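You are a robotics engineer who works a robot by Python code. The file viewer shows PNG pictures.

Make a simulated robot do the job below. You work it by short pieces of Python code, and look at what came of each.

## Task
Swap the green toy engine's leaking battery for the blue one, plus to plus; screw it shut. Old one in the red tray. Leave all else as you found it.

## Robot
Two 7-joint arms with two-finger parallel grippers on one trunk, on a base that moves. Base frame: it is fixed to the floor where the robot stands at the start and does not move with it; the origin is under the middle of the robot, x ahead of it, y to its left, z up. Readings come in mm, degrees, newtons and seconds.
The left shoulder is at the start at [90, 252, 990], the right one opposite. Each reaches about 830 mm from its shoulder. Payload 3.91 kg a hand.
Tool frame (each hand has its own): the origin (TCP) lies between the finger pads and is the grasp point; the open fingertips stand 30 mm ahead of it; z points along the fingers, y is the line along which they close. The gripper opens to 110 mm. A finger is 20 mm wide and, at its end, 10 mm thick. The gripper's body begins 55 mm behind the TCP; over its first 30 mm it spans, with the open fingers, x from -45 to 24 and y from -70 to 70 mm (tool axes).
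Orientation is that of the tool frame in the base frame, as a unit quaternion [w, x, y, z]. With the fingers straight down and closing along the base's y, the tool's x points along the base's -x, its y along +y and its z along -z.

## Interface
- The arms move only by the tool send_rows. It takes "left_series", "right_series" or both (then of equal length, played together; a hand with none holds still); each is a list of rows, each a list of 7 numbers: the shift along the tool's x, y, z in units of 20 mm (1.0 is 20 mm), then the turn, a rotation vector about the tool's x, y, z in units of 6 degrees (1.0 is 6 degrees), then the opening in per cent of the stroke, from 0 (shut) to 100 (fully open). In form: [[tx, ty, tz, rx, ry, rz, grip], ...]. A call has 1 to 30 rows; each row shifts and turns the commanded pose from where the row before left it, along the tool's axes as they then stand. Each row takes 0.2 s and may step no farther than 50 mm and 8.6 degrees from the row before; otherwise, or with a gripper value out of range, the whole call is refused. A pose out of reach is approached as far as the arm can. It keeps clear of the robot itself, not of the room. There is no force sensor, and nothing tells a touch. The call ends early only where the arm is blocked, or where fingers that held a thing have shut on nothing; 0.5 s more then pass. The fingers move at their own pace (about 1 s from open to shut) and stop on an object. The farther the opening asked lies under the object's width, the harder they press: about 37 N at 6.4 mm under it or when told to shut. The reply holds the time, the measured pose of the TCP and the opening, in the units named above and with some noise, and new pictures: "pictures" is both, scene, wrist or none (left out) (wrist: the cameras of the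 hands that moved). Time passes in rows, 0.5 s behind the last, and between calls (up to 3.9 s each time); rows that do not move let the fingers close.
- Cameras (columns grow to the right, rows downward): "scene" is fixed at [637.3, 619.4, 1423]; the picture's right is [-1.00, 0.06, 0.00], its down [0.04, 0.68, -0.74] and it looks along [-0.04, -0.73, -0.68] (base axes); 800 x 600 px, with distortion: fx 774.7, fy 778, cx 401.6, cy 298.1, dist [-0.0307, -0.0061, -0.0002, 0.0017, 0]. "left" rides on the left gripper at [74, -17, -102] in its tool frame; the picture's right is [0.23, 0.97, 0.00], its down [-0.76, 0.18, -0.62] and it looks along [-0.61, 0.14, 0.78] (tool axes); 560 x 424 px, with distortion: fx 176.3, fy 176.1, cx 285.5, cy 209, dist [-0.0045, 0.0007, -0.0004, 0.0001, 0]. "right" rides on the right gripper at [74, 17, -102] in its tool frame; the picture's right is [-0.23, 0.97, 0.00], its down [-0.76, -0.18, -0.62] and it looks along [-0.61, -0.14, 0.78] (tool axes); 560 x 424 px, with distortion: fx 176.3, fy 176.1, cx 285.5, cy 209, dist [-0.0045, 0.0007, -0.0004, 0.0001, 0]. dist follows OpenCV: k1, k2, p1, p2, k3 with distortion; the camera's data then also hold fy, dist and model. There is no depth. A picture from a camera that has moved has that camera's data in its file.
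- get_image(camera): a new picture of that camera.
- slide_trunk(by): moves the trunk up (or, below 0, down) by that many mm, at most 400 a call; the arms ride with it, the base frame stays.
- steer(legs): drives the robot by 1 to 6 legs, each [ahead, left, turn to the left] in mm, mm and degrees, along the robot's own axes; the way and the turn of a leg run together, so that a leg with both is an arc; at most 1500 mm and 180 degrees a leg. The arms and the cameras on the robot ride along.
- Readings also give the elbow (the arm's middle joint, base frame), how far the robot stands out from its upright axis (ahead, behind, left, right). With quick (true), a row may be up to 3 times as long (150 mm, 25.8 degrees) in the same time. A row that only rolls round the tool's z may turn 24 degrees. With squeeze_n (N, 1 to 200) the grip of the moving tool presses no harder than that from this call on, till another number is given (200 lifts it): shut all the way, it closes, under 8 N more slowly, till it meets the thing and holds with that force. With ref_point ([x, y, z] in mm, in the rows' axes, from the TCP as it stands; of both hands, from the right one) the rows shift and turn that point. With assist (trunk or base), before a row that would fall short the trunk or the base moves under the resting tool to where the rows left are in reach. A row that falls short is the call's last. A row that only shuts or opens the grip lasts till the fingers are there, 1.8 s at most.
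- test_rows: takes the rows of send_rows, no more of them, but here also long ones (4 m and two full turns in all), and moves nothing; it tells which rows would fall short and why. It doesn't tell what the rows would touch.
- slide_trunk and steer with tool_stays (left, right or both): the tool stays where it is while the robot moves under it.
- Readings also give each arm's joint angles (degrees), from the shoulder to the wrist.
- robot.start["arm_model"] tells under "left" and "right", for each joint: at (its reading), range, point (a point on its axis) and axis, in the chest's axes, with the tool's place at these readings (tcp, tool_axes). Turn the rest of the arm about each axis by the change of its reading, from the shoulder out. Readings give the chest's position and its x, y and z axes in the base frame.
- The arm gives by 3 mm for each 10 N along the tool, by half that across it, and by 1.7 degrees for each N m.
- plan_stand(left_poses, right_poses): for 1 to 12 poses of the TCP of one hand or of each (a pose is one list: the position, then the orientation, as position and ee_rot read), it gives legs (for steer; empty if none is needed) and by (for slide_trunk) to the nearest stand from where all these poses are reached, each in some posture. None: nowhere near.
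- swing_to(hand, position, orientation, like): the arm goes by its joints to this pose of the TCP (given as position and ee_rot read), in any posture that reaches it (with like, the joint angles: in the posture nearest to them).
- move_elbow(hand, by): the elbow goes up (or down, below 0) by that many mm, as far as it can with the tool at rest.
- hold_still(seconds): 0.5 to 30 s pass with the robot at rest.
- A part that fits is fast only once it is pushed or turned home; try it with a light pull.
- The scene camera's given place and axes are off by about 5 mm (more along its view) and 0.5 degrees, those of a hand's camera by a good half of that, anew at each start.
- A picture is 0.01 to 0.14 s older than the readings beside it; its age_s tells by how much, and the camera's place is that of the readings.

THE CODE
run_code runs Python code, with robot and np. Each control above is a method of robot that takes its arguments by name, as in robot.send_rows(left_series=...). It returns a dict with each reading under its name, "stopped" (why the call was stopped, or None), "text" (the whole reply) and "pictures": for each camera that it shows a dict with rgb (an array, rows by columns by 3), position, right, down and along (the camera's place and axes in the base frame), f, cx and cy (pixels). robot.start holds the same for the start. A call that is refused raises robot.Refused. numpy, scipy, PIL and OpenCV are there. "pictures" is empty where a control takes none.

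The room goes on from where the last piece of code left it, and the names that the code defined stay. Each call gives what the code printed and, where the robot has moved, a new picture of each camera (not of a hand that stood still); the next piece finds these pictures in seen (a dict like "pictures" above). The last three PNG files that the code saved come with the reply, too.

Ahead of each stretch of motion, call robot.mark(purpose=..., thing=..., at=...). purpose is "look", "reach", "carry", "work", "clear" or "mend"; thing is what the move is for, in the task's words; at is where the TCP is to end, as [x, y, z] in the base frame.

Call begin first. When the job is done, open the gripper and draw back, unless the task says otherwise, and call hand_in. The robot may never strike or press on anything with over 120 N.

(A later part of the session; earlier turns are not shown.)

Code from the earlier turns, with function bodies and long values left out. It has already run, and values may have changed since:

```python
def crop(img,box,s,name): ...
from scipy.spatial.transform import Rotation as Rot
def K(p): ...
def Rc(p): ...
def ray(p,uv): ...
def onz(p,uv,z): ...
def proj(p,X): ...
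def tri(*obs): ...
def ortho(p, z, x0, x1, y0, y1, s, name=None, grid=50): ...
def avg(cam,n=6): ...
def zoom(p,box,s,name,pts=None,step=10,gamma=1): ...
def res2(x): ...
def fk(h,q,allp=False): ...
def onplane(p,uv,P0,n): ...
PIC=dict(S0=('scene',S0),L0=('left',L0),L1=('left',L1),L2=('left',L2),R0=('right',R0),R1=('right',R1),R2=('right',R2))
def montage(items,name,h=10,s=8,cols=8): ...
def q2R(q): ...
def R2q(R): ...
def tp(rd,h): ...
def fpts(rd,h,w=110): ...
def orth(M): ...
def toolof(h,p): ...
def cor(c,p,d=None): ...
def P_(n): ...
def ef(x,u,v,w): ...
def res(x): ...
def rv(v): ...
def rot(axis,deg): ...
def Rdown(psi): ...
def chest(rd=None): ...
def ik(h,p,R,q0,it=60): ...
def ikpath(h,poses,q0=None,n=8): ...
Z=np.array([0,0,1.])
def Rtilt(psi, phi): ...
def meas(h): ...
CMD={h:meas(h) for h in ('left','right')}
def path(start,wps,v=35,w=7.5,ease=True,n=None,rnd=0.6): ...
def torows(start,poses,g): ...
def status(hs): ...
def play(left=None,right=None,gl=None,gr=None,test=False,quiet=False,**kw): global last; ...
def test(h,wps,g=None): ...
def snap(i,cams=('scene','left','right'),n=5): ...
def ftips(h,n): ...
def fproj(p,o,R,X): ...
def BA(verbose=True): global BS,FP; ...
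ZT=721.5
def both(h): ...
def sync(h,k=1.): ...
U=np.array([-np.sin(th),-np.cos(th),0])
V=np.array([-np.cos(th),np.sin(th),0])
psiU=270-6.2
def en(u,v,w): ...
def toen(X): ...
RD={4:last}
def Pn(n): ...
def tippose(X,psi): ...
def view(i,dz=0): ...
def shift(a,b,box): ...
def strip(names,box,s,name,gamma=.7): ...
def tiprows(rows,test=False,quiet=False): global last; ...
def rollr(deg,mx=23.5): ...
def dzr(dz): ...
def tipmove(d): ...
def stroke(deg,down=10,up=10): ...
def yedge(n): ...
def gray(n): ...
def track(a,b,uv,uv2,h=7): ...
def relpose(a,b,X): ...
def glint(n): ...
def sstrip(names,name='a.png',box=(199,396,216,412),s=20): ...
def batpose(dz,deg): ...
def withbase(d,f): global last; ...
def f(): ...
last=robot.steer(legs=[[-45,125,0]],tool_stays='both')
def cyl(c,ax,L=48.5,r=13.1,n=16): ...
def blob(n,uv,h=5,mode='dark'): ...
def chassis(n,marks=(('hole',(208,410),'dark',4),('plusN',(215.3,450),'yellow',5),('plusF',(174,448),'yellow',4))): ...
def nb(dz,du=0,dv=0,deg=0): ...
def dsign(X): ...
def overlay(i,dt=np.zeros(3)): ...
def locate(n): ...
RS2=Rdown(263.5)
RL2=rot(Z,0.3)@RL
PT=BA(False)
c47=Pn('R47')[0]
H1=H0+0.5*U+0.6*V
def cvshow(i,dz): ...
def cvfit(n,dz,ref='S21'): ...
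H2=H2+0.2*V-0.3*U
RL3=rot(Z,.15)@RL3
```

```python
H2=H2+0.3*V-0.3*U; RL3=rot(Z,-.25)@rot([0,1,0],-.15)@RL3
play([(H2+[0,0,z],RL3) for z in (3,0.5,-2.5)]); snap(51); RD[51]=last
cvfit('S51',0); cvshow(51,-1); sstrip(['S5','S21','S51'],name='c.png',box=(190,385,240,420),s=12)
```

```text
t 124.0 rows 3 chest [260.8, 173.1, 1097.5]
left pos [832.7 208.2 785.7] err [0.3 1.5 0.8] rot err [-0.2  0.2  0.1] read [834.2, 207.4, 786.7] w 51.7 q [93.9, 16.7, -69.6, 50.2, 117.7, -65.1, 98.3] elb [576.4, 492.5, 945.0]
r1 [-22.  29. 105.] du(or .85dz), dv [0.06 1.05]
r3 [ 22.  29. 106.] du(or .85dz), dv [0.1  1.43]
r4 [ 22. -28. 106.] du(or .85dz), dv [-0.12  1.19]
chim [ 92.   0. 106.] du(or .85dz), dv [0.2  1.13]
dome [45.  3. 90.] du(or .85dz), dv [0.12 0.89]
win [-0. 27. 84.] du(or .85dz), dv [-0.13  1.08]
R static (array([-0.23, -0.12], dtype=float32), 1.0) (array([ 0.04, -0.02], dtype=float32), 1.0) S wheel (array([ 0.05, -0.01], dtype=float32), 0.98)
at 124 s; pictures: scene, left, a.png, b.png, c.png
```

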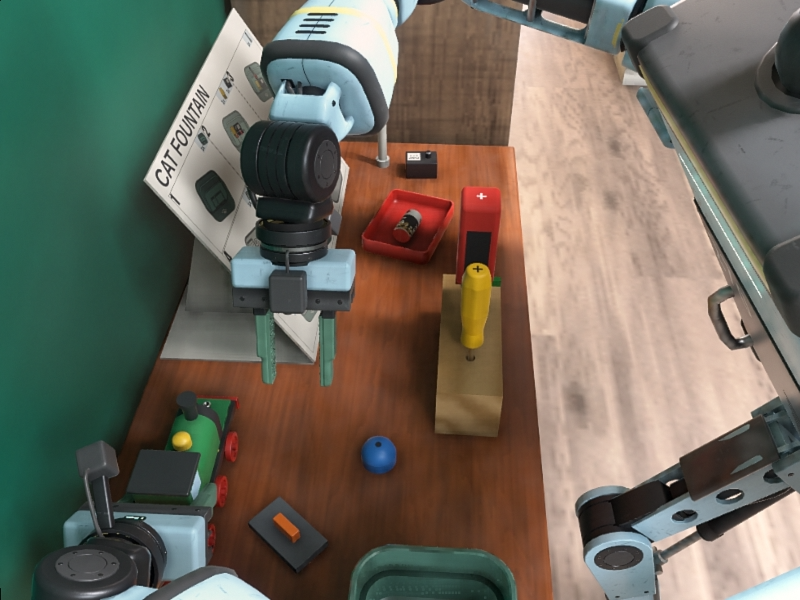

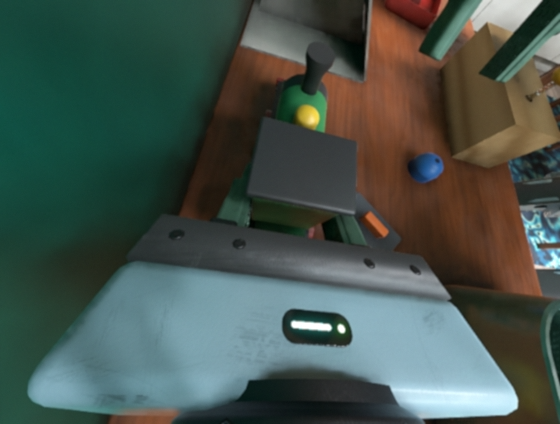

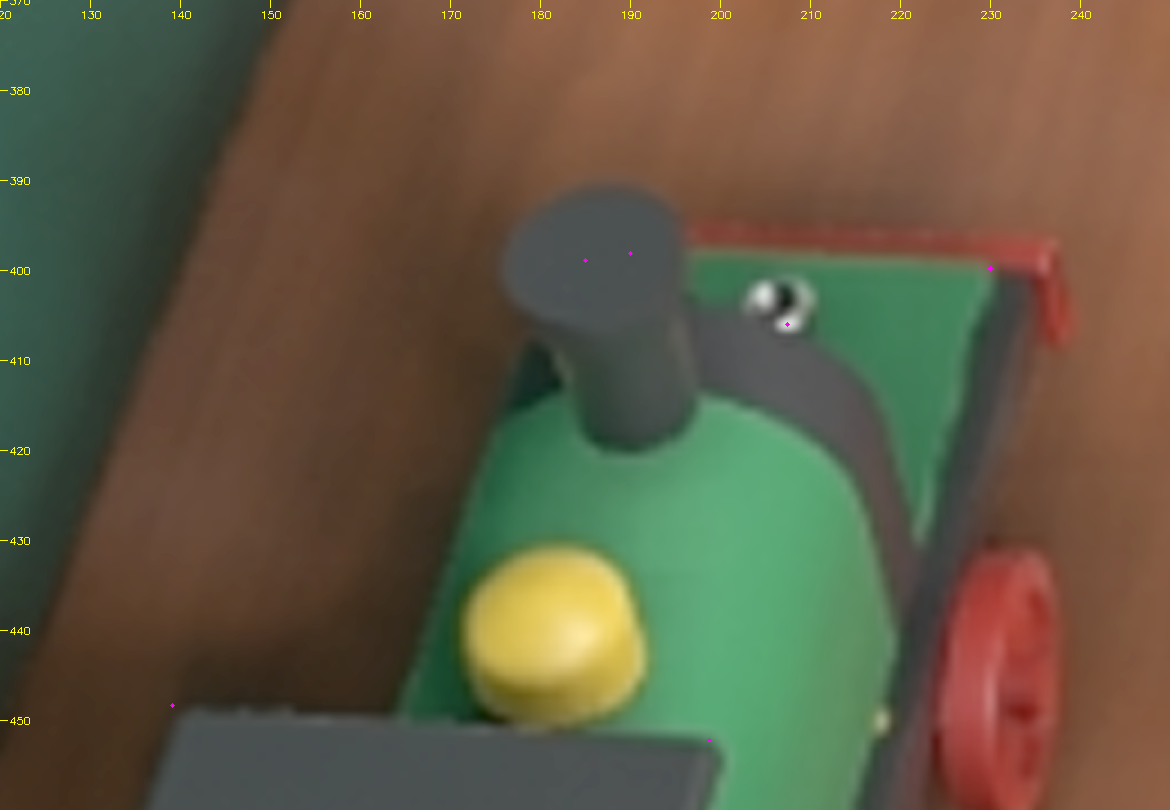

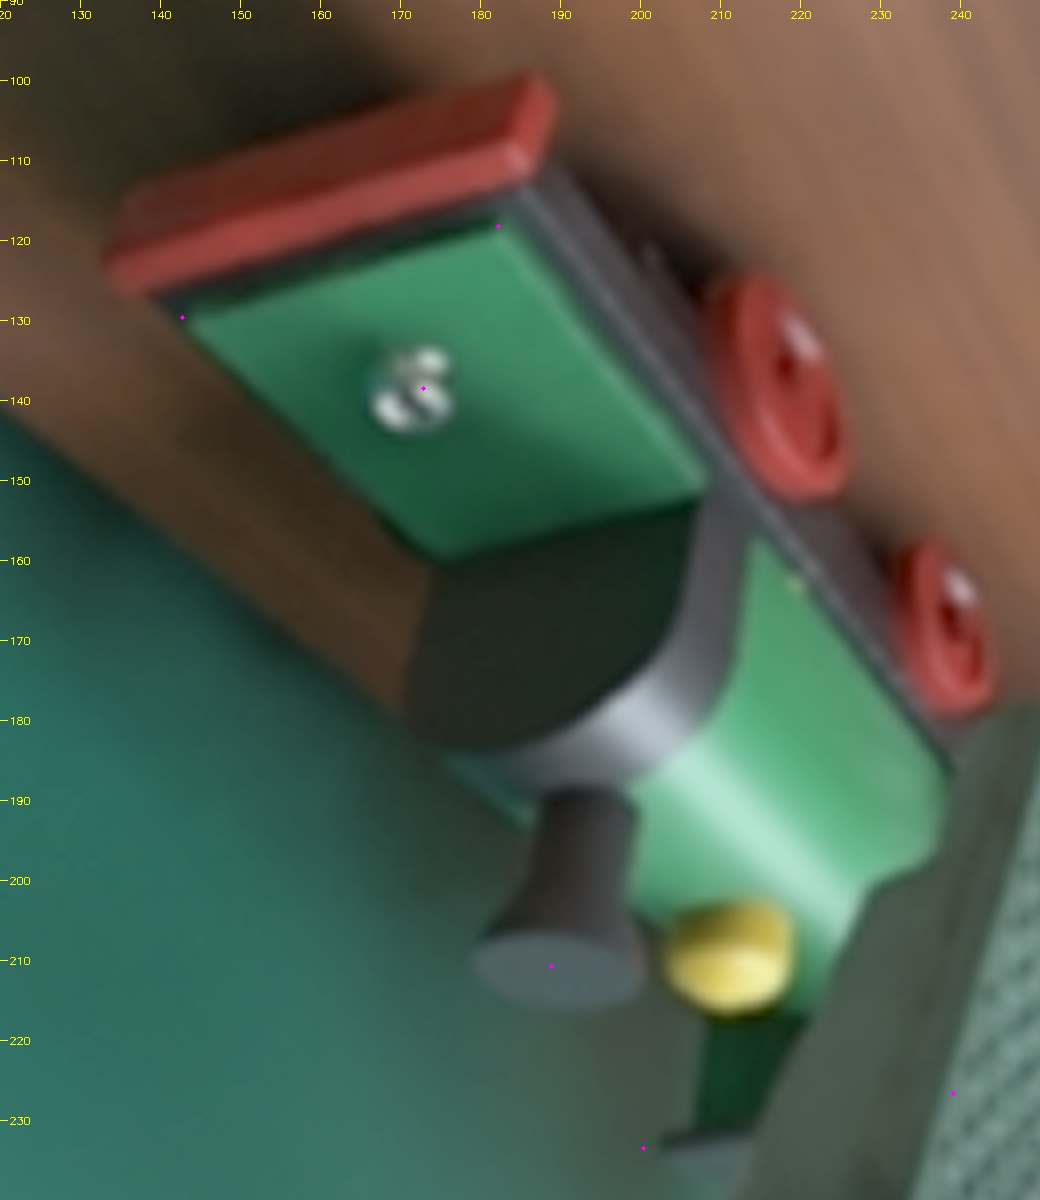

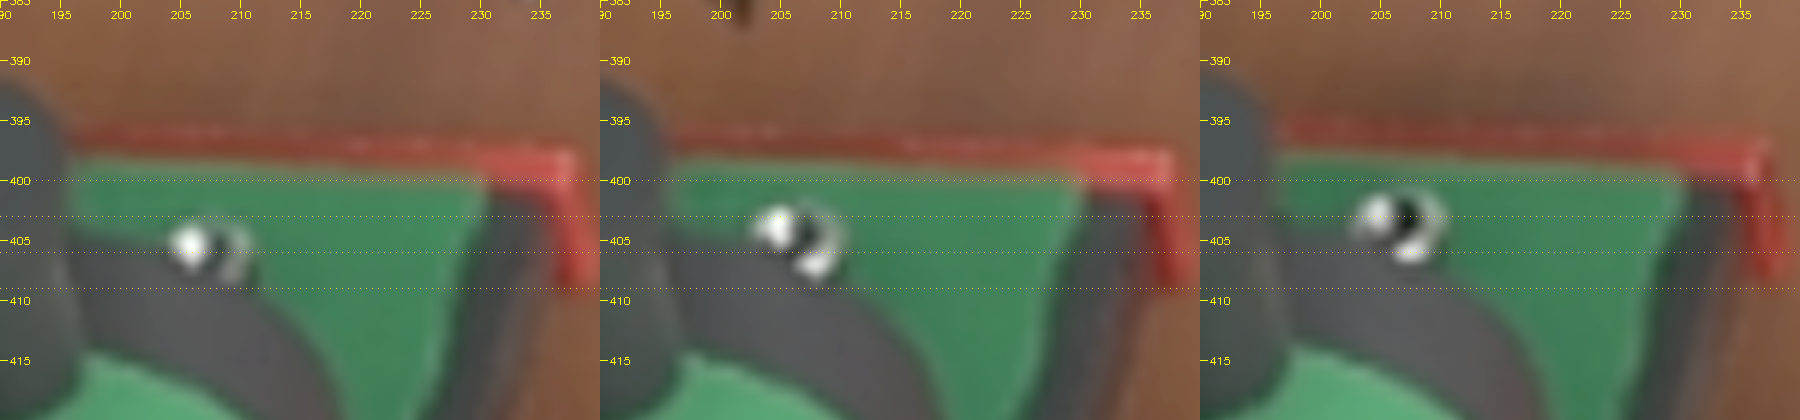

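```python
s_=P_('S51')
X,e=tri((s_,(206.7,403.3)),(c47,(171.5,140.5))); print('head',toen(X),e,'hole',toen(PT['hole3']))
X,e=tri((s_,(230.9,398.8)),(c47,(182.6,118.3))); print('pf1',toen(X),e)
for uv in [(182.6,118.3),(143,130),(174.7,160.5),(208,151)]: print('plate',toen(onz(c47,uv,ZT+37.3)).round(1))
for uv in [(185.3,113),(138.3,126.7)]: print('deck',toen(onz(c47,uv,ZT+34.7)).round(1))
print('on table',tri((P_('R36'),(235.3,32.7)),(P_('R38'),(250.3,54.3))))
r36=P_('R36'); b=onz(r36,(241.5,42),ZT+2); print([(z,proj(r36,b+[0,0,z])[0].round(1)) for z in (6,8,10,12)])
zoom(P_('R51'),(128,100,215,165),14,'a.png',gamma=.6,step=5); zoom(P_('R38'),(210,20,290,95),12,'b.png',gamma=.7,step=5); zoom(P_('R36'),(205,5,285,90),12,'c.png',gamma=.7,step=5)
```

```text
head [128.253   0.954  46.1  ] [0.1, 0.1] hole [128.028  -0.021  34.664]
pf1 [142.047  23.295  38.7  ] [0.1, 0.1]
plate [141.4  22.3  37.3]
plate [141.1 -22.7  37.3]
plate [ 97.6 -23.7  37.3]
plate [99.2 21.9 37.3]
deck [144.   26.8  34.7]
deck [144.  -26.1  34.7]
on table (array([ 615.4, -174.6,  737.8]), [0.7, 0.7])
[(6, array([238.8,  37.7])), (8, array([237.8,  36.1])), (10, array([236.8,  34.5])), (12, array([235.8,  32.9]))]
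at 124 s; pictures: a.png, b.png, c.png
```

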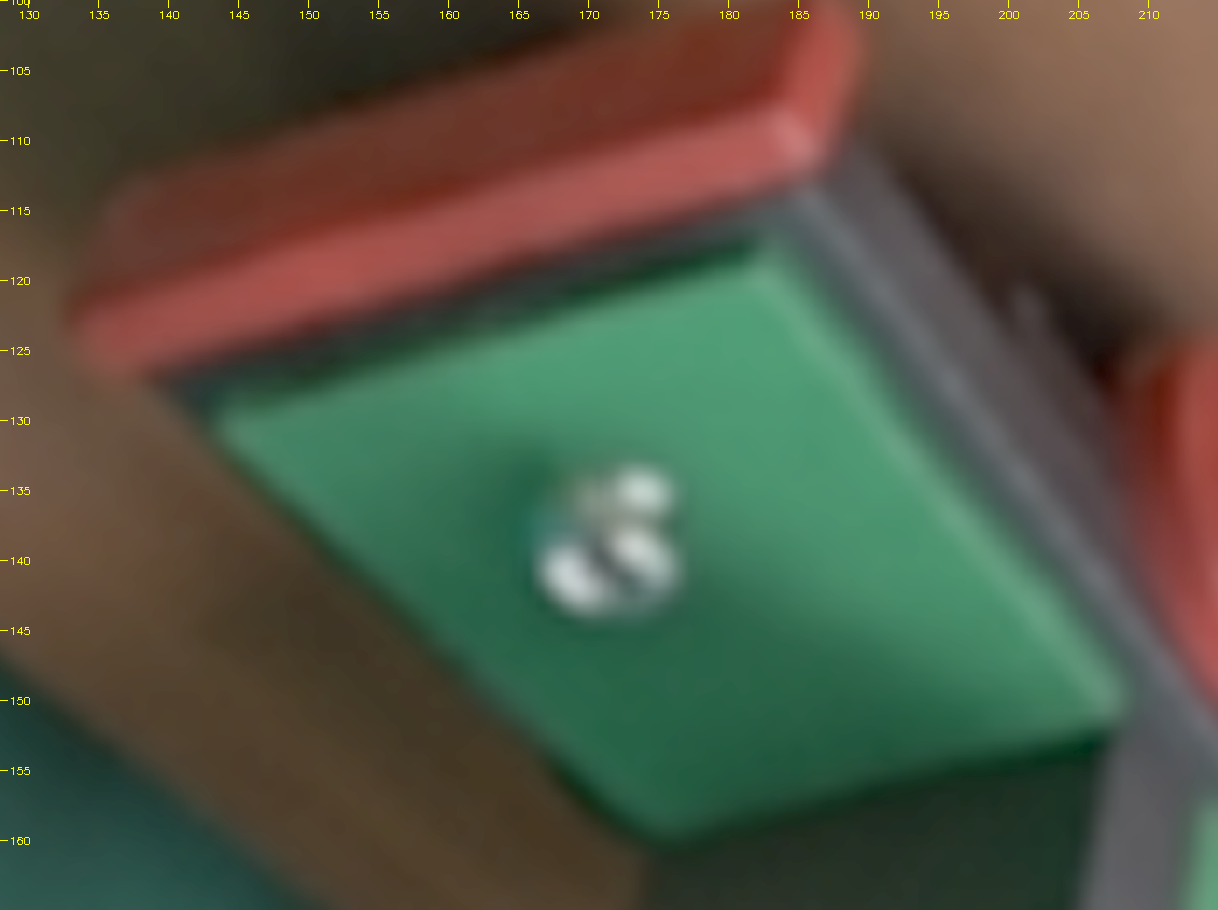

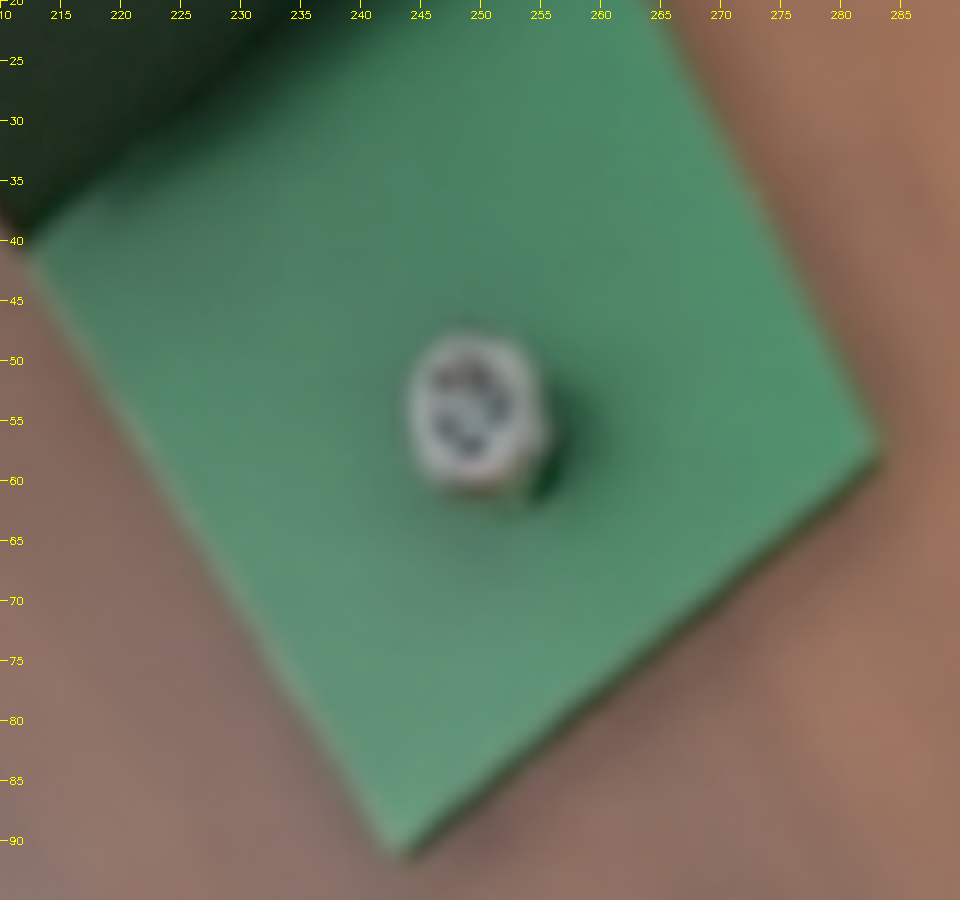

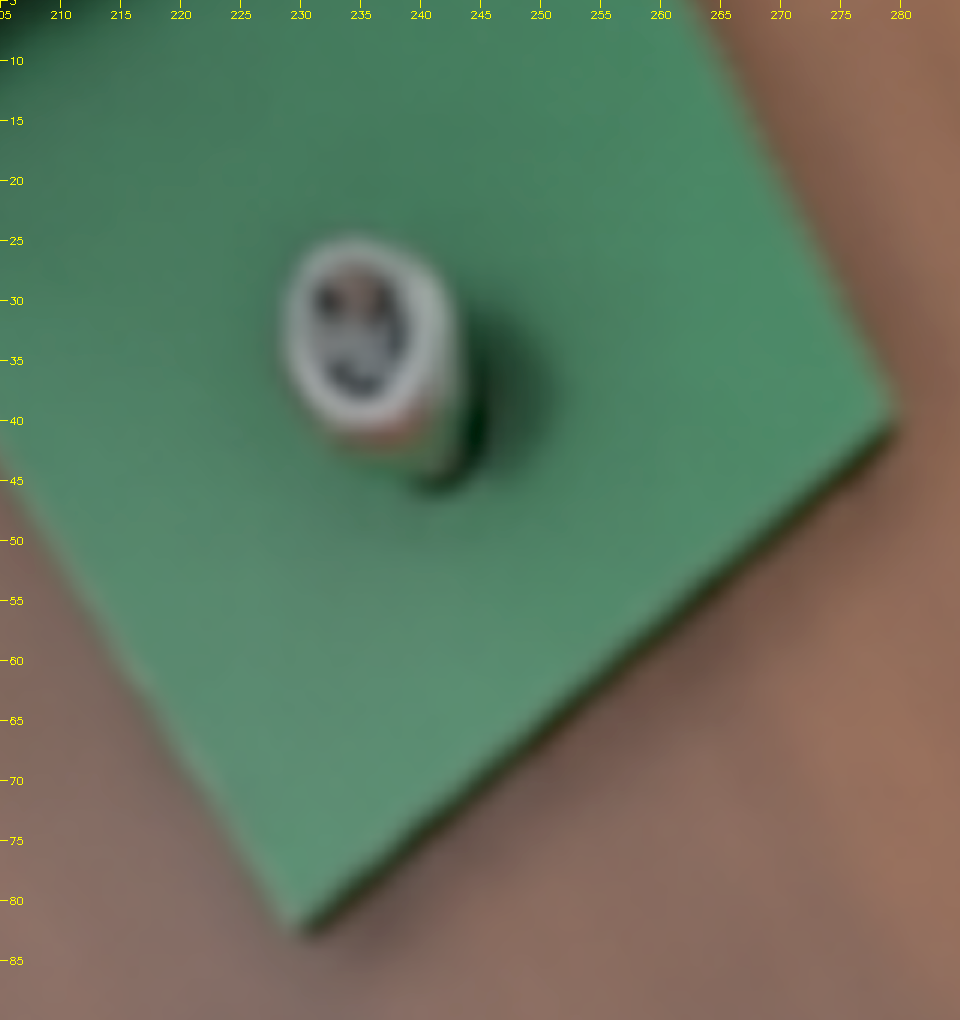

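```python
play([(CMD['left'][0]-0.8*V-0.3*Z,rot([0,1,0],.1)@RL3)]); snap(52); RD[52]=last
cvfit('S52',0); print('S wheel',shift('S47','S52',(227,428,243,466)),'R static',shift('R47','R52',(325,70,372,122)))
print('S screw',shift('S51','S52',(201,399,212,408)),'R screw',shift('R51','R52',(163,130,180,147)),'S corner',shift('S51','S52',(222,402,231,425)),'R boiler',shift('R51','R52',(166,148,212,190)))
strip(['R51','R52'],(128,100,215,165),10,'a.png',gamma=.6); sstrip(['S21','S51','S52'],name='c.png',box=(190,385,240,460),s=10)
```

```text
t 124.5 rows 1 chest [260.3, 173.0, 1097.5]
left pos [833.2 207.3 784.9] err [0.1 0.7 0.3] rot err [-0.2  0.5  0.1] read [833.7, 206.9, 785.7] w 51.7 q [94.1, 16.1, -69.4, 48.9, 118.0, -65.8, 97.9] elb [573.8, 489.6, 950.2]
r1 [-22.  29. 105.] du(or .85dz), dv [-0.21  0.22]
r3 [ 22.  29. 106.] du(or .85dz), dv [-0.15  0.46]
r4 [ 22. -28. 106.] du(or .85dz), dv [-0.66  0.33]
chim [ 92.   0. 106.] du(or .85dz), dv [-0.13  0.52]
dome [45.  3. 90.] du(or .85dz), dv [-0.09  0.16]
win [-0. 27. 84.] du(or .85dz), dv [-0.52  0.3 ]
S wheel (array([ 0.1 , -0.08], dtype=float32), 0.98) R static (array([-0.21,  0.08], dtype=float32), 1.0)
S screw (array([-0.01, -0.  ], dtype=float32), 0.97) R screw (array([-0.08, -0.08], dtype=float32), 0.99) S corner (array([ 0.4 , -2.05], dtype=float32), 0.97) R boiler (array([-0.6 , -0.12], dtype=float32), 1.0)
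at 125 s; pictures: scene, a.png, c.png
```

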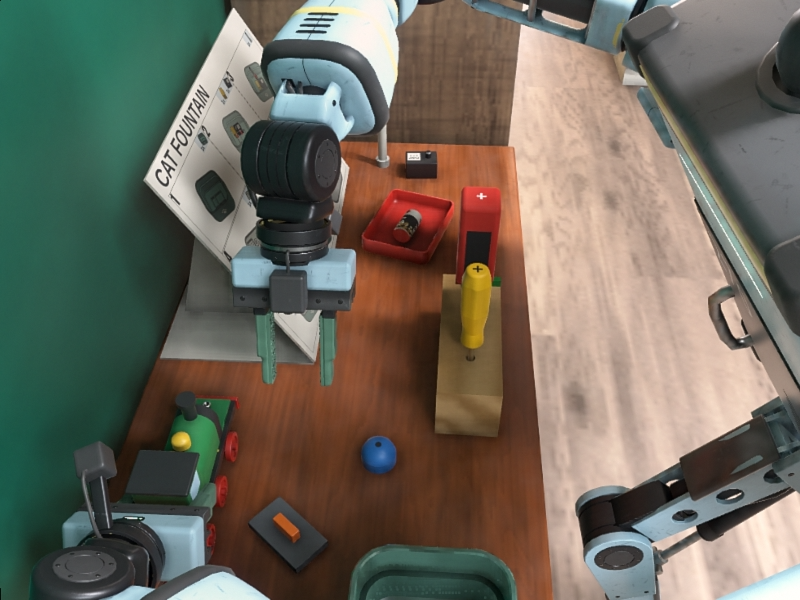

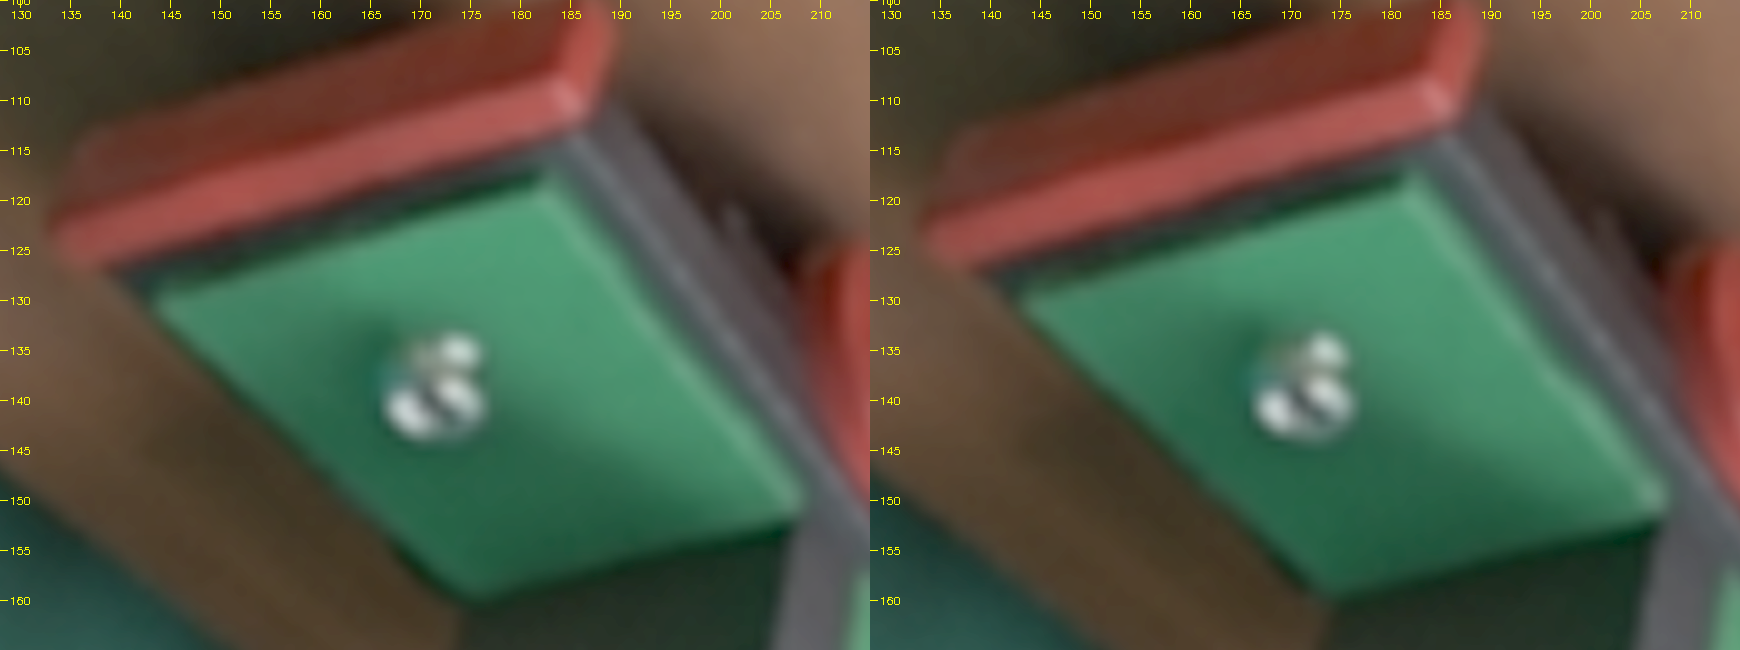

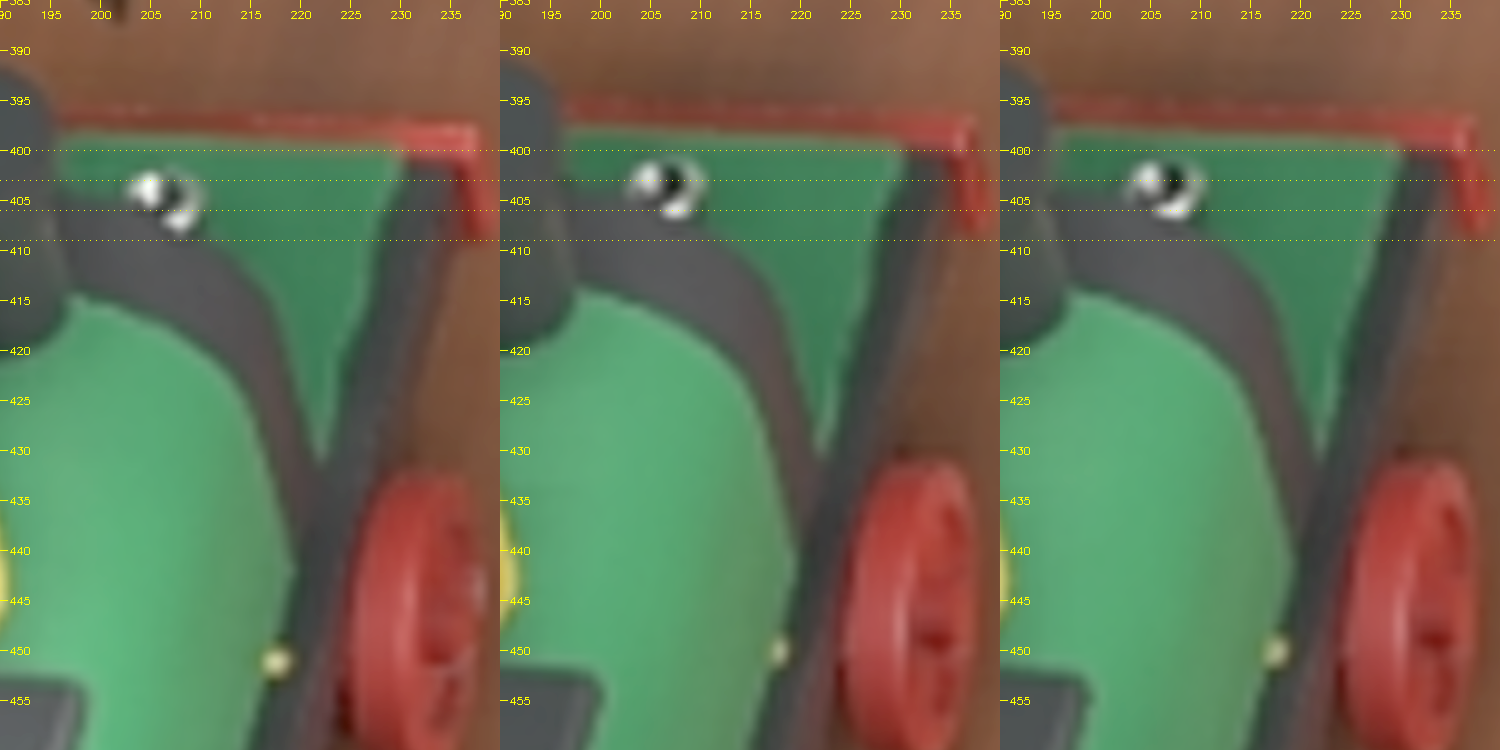

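```python
uv=blob('S52',(478,269),7); YT2=onz(P_('S52'),uv,PT['ytop'][2]); print(uv,YT2,PT['ytop'],PT['yhole'])
GS4=PT['yhole']+(YT2-PT['yhole'])*(875-790.5)/(YT2[2]-790.5); GS4[2]=878; print(GS4)
CMD['right']=(Pn('R47')[1][0],CMD['right'][1])
robot.mark(purpose='reach',thing='yellow screwdriver',at=GS4.round().tolist())
pr=path(CMD['right'],[([660,70,940],Rtilt(psiU,-8)),(GS4+[35,8,98],RS2),(GS4+[0,0,82],RS2)],v=35)
t_=robot.test_rows(right_series=torows(CMD['right'],pr+[(GS4,RS2)],44))['text']; print(t_)
if 'every' in t_:
    play(None,pr,gr=45); snap(53); RD[53]=last
    zoom(P_('R53'),(230,110,340,220),8,'a.png',proj(P_('R53'),[YT2,PT['yhole']]),gamma=.7)
    zoom(P_('S53'),(430,220,540,300),8,'c.png',proj(P_('S53'),ftips('right','R53')))
```

```text
[477.941 261.525] [527.242  27.947 916.366] [526.96   40.596 916.366] [529.695  42.34  791.311]
[528.049  32.677 878.   ]
every row is in reach
t 126.6 rows 8 chest [260.3, 174.6, 1096.6]
right pos [526.1  33.9 961.3] err [-2.   1.3  1.3] rot err [ 0.  -0.1 -0. ] read [526.1, 33.3, 960.4] w 49.3 q [149.8, 39.7, -104.7, 139.2, 108.1, -76.6, 11.0] elb [520.3, -270.8, 1212.4]
at 127 s; pictures: scene, right, a.png, c.png
```

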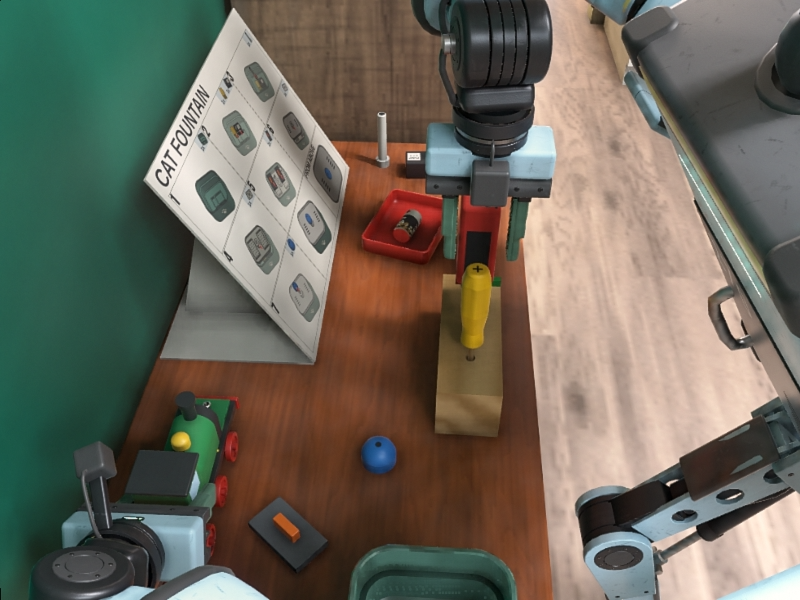

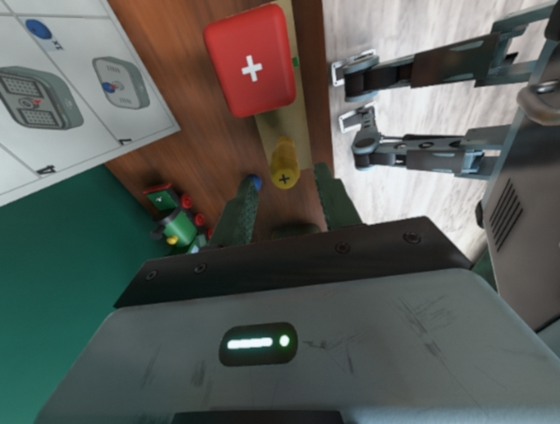

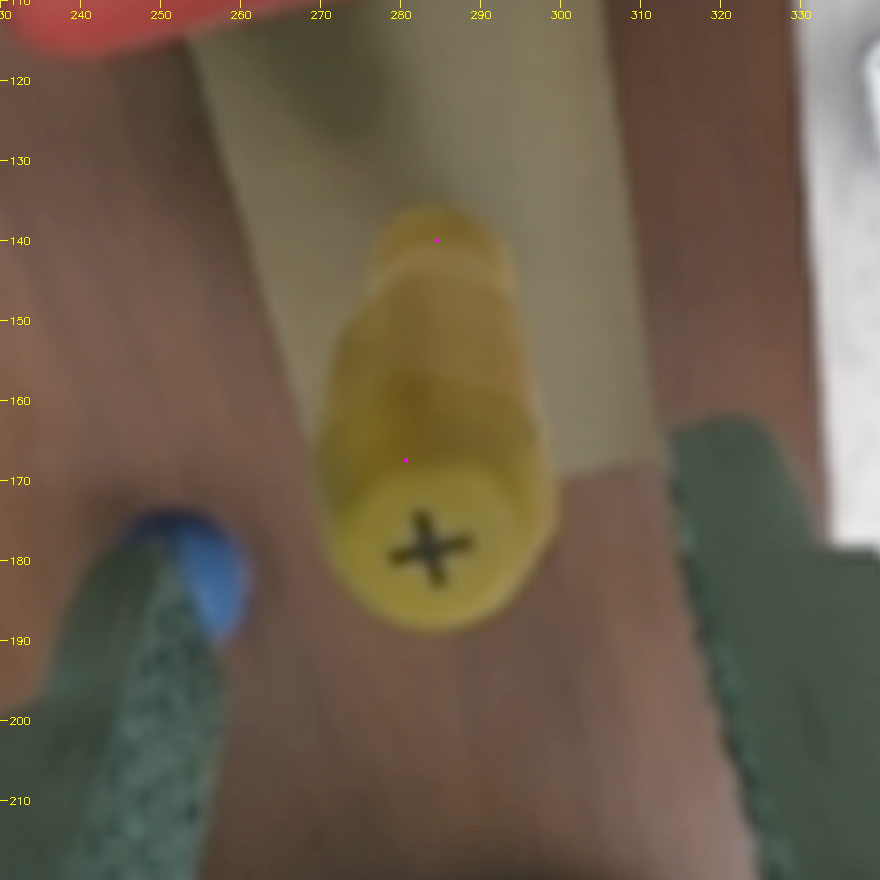

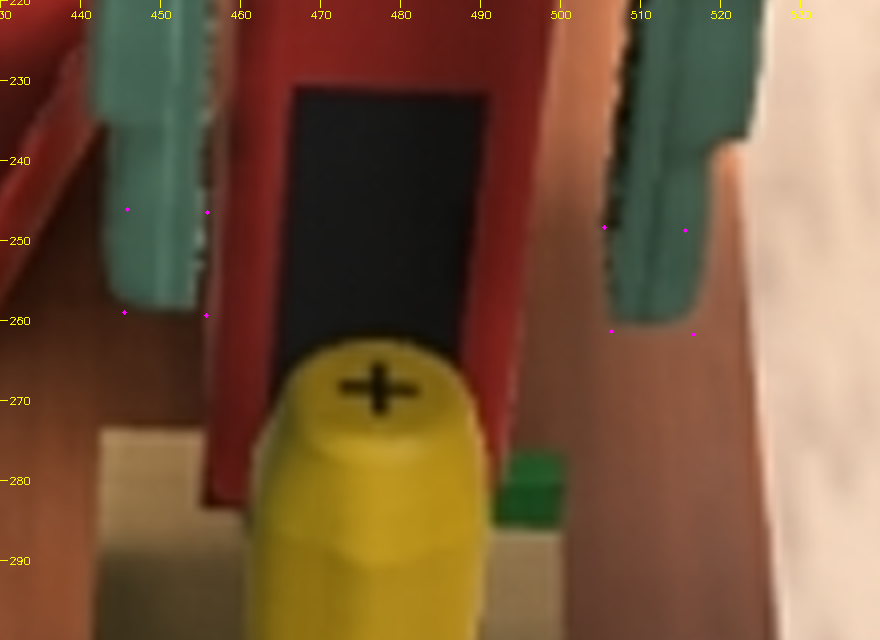

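```python
YT2,e=tri((P_('S53'),(477.3,268.5)),(P_('R53'),(283.7,178.6))); YH2=onz(P_('S53'),blob('S23',(470,357),7),790.3); print(YT2,e,YH2)
ax=(YH2-YT2)/np.linalg.norm(YH2-YT2); lean=np.degrees(np.arcsin(ax@RS2[:,0]))*.55; print(lean)
GS4=YT2+(YH2-YT2)*.55*(YT2[2]-878)/(YT2[2]-790.3); GS4[2]=878; RS3=RS2@rot([0,1,0],lean); print(GS4)
sync('right')
pr=path(CMD['right'],[(GS4-RS3[:,2]*66,RS3),(GS4,RS3)],n=6)
play(None,pr+[pr[-1]],gr=[45]*5+[38,0]); snap(54,n=2); RD[54]=last; GS5=both('right')
if 26<last['right_gripper_width']<29:
    robot.mark(purpose='carry',thing='yellow screwdriver to the screw',at=[785,70,945])
    pr=path(CMD['right'],[(GS4-RS3[:,2]*105,RS3),([785,70,945],Rdown(320))],v=38)
    play(None,pr); snap(55); RD[55]=last
    t,R=toolof('right',PIC['R55'][1]); pts=[t+R@np.array([0,0,z]) for z in (80,100,120,140,152.4)]
    zoom(P_('S55'),(195,310,255,420),9,'a.png',proj(P_('S55'),pts),gamma=.7,step=5); zoom(P_('L55'),(320,0,400,90),9,'b.png',proj(P_('L55'),pts),gamma=.7,step=5); zoom(P_('R55'),(235,95,320,165),12,'c.png',proj(P_('R55'),pts),gamma=.7,step=5)
```

```text
[528.9  39.  916.7] [0.4, 0.4] [529.289  42.542 790.3  ]
-0.8882325030313462
[528.966  39.597 878.   ]
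t 128.7 rows 7 chest [259.8, 174.3, 1094.5]
right pos [530.9  40.3 877.8] err [ 2.   0.7 -0.2] rot err [-0.2  0.1 -0.1] read [529.7, 40.3, 876.2] w 26.9 q [140.3, 36.2, -113.5, 139.4, 91.6, -69.9, 16.2] elb [549.6, -253.7, 1169.1]
t 131.5 rows 12 chest [259.9, 174.3, 1094.9]
right pos [786.3  70.1 943. ] err [ 1.3  0.1 -2. ] rot err [-0.1  0.1  0.2] read [788.1, 70.3, 942.1] w 27.0 q [133.9, 20.4, -102.4, 78.4, 103.6, -85.1, -84.2] elb [592.1, -167.1, 1152.0]
at 132 s; pictures: scene, right, a.png, b.png, c.png
```

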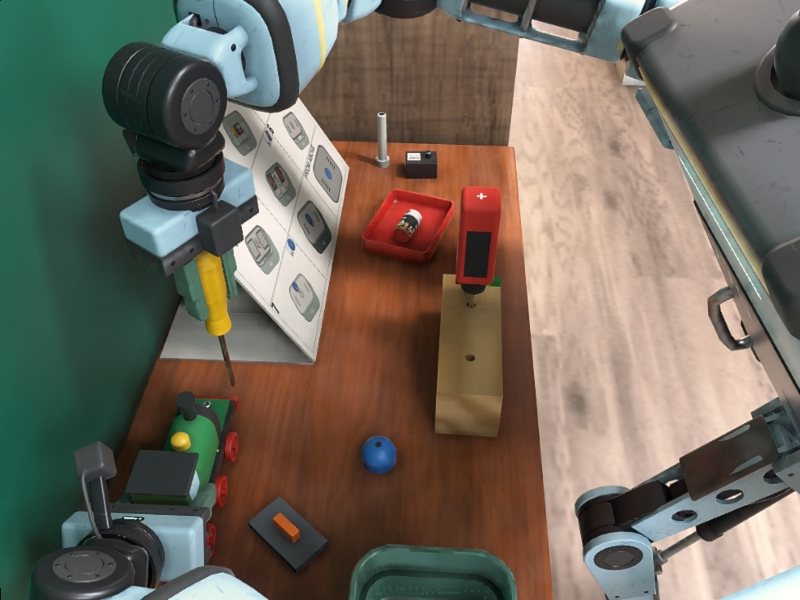

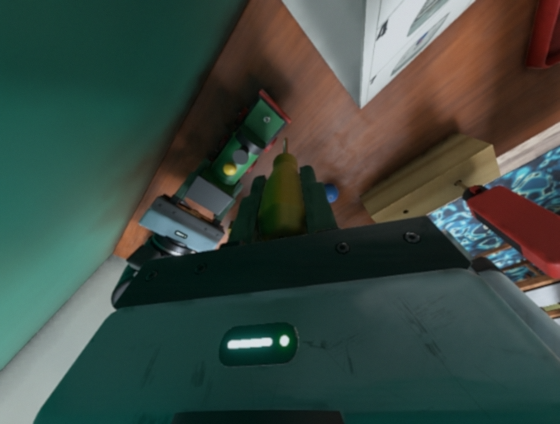

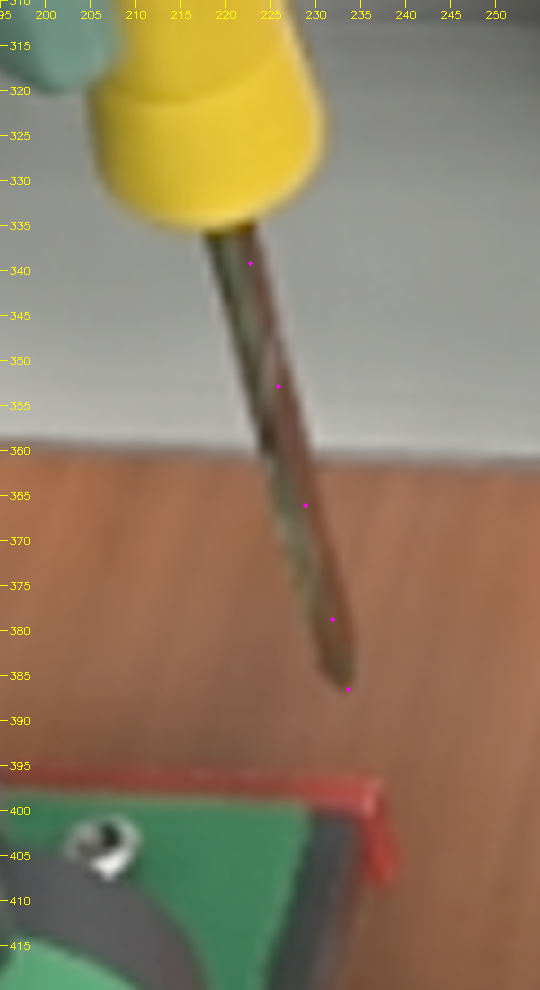

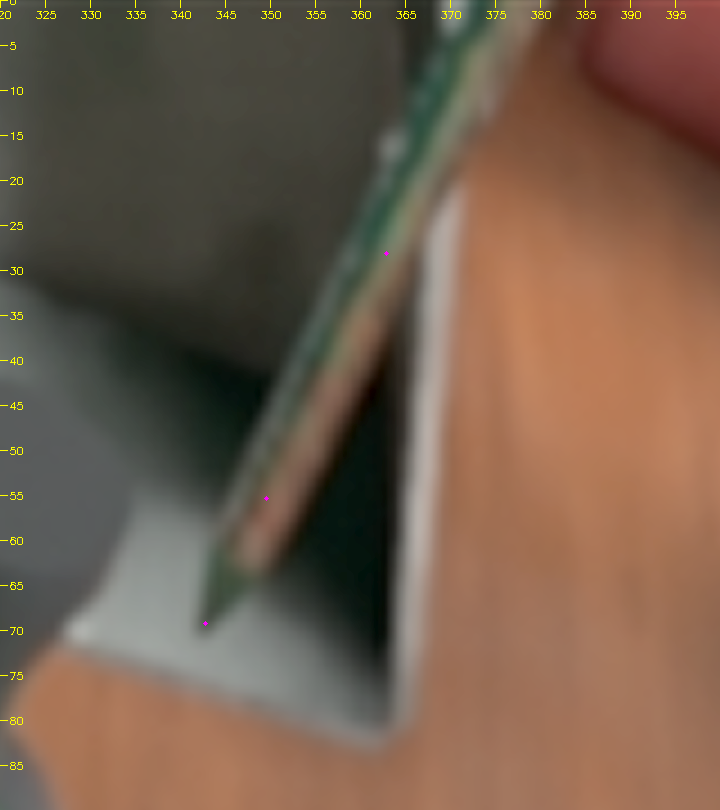

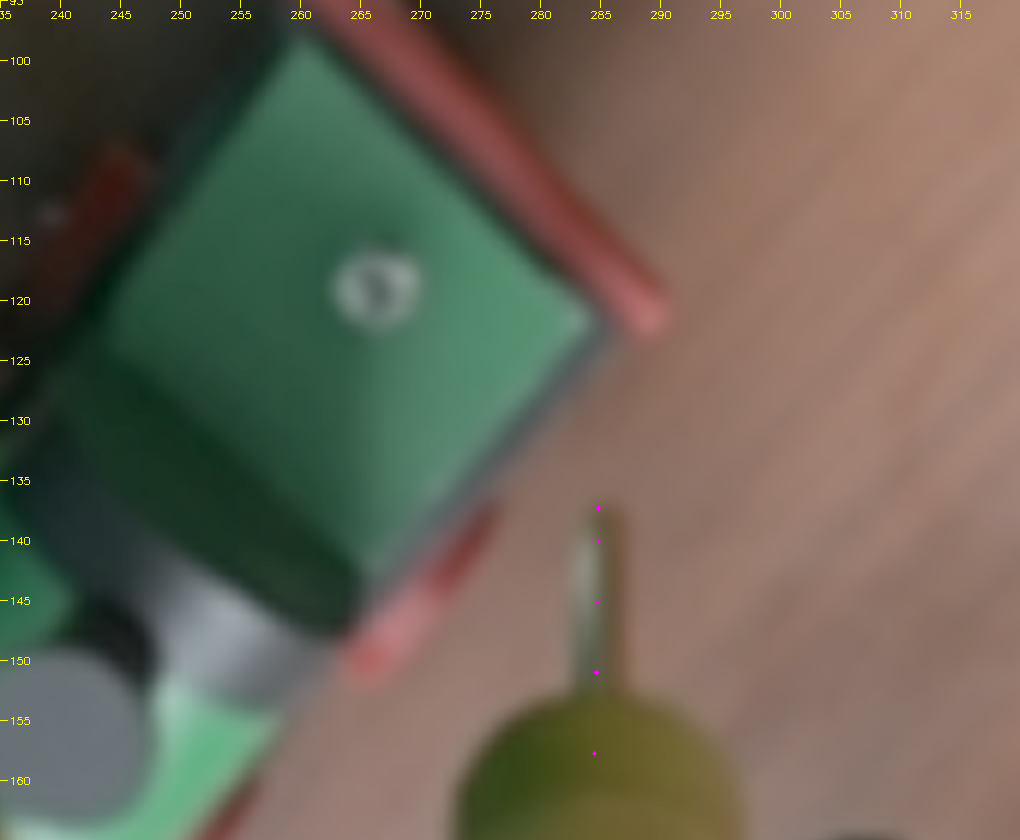

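```python
s_,r_,l_=P_('S55'),P_('R55'),P_('L55')
X,e=tri((s_,(233.3,387.3)),(l_,(342.4,70.5)),(r_,(285.1,137.5))); t,R=toolof('right',PIC['R55'][1]); print('tip',X,e,R.T@(X-t))
Xs,e=tri((s_,(206.6,403.6)),(r_,(266.4,119.1))); print('screw',Xs,e,toen(Xs),en(128.2,.8,46))
TIP=np.array([-0.3,0.3,152.8]); SC=(Xs+en(128.2,.7,46))/2; SC[2]=767.0
CMD['right']=(t+[.5,0,-.3],CMD['right'][1])
play(None,path(CMD['right'],[tippose(SC+[0,0,14],320),tippose(SC+[0,0,4],320)],v=15))
view(56)
```

```text
tip [786.1  70.2 789.7] [0.5, 0.1, 0.5] [ -0.247  -0.241 153.251]
screw [818.6  71.3 766.2] [0.4, 0.4] [129.226   0.647  44.7  ] [818.559  72.336 767.5  ]
t 132.7 rows 4 chest [259.8, 174.3, 1094.9]
right pos [818.8  72.6 926.7] err [-0.3  0.8  2.9] rot err [-0.  -0.1  0.1] read [819.5, 72.2, 926.5] w 27.0 q [130.7, 16.4, -102.1, 68.3, 102.2, -85.0, -89.8] elb [599.9, -145.7, 1135.6]
tip by camera pose [818.6  72.5 773.9] by reading [819.1  72.2 773.7] cmd [818.6  71.8 771. ]
at 133 s; pictures: scene, right, v.png
```

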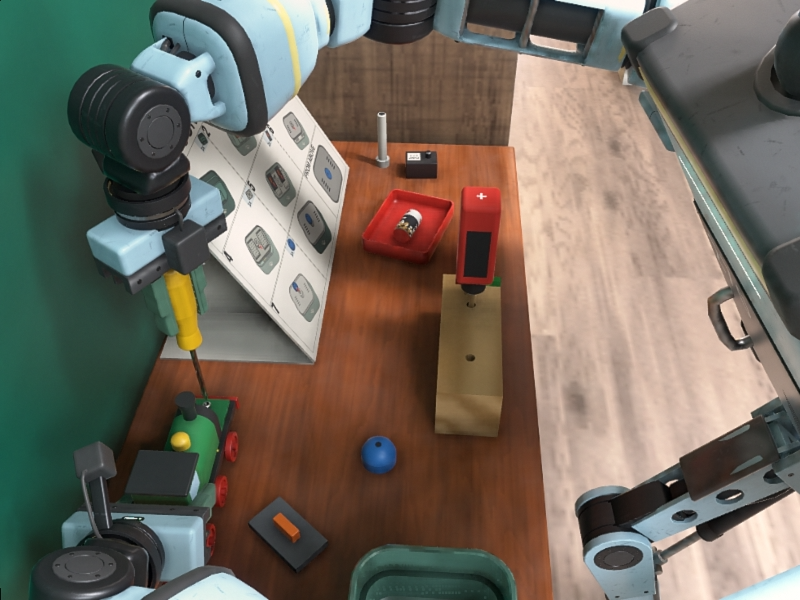

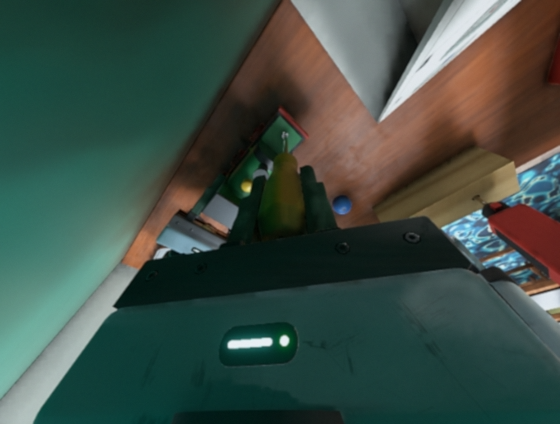

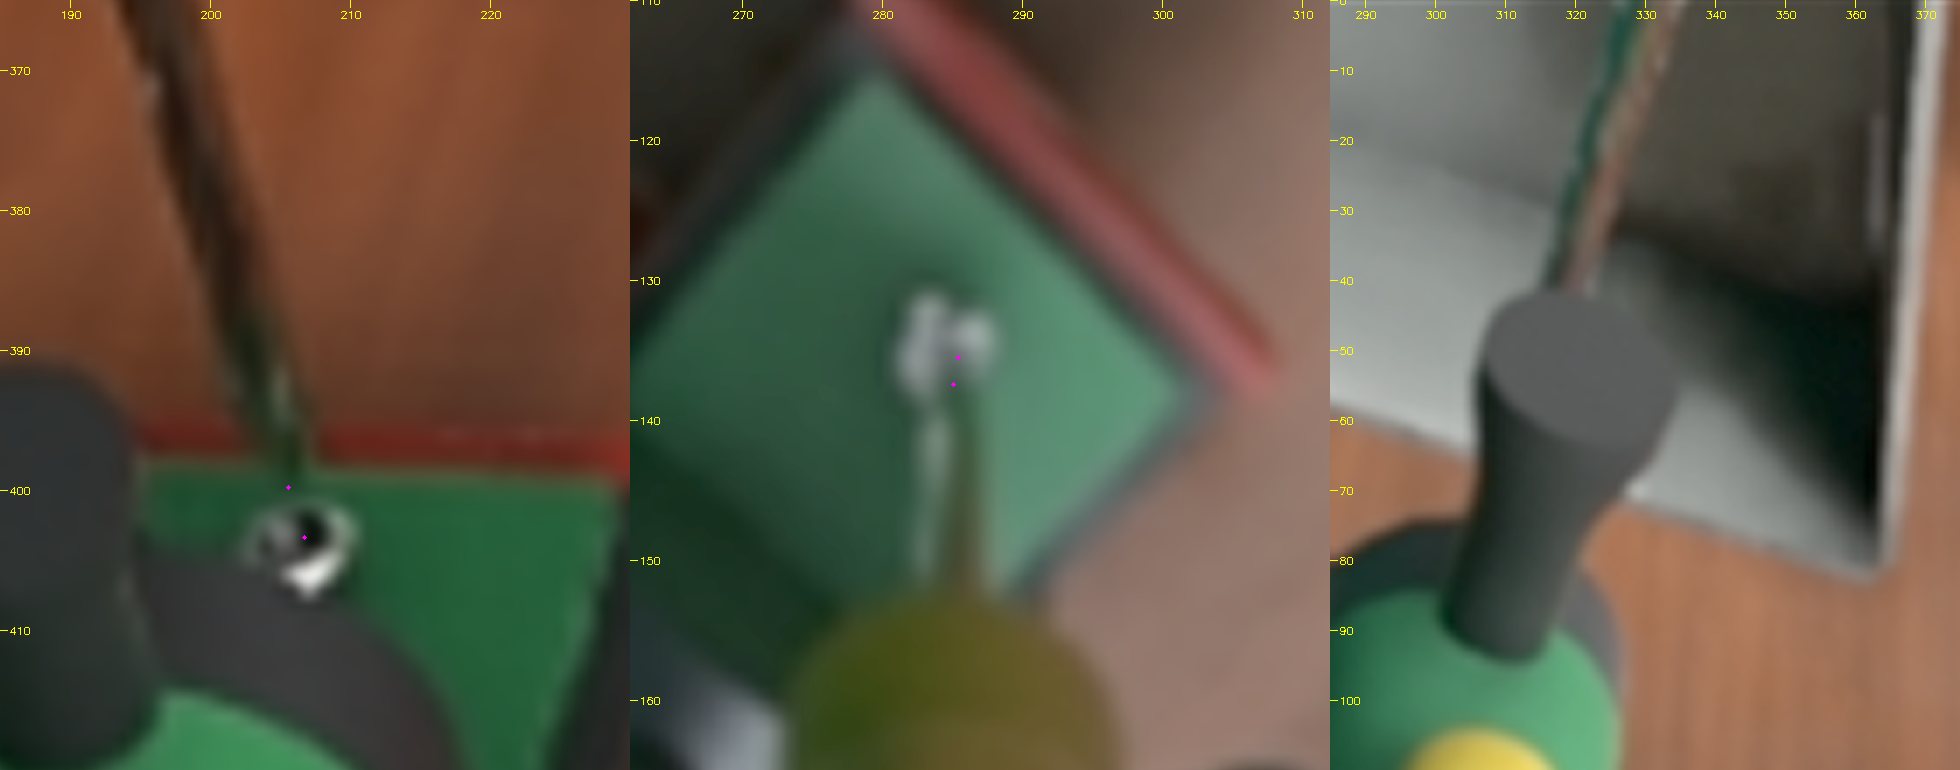

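```python
robot.mark(purpose='work',thing='screw',at=tippose(SC+[0,0,-4],320)[0].round().tolist())
CMD['right']=(CMD['right'][0]+[0,0,2.7],CMD['right'][1])
r1=tipmove([.45,.2,-4]); r1[0][5]=-5/6
tiprows(r1+dzr(-6)+dzr(-4.5)); snap(57); RD[57]=last
sstrip(['S56','S57'],box=(195,388,220,414),s=20); strip(['R56','R57'],(272,124,300,156),16,'b.png'); print(tiprows(rollr(-277),test=True))
```

```text
t 133.6
right pos [818.9  72.1 917.9] err [-0.6  0.1  5.9] rot err [-0.1 -0.2  0. ] read [818.4, 73.2, 915.6] w 27.0 q [129.6, 16.2, -102.6, 68.1, 101.6, -83.9, -94.7] elb [598.1, -145.5, 1131.4]
every row is in reach
at 134 s; pictures: scene, right, a.png, b.png
```

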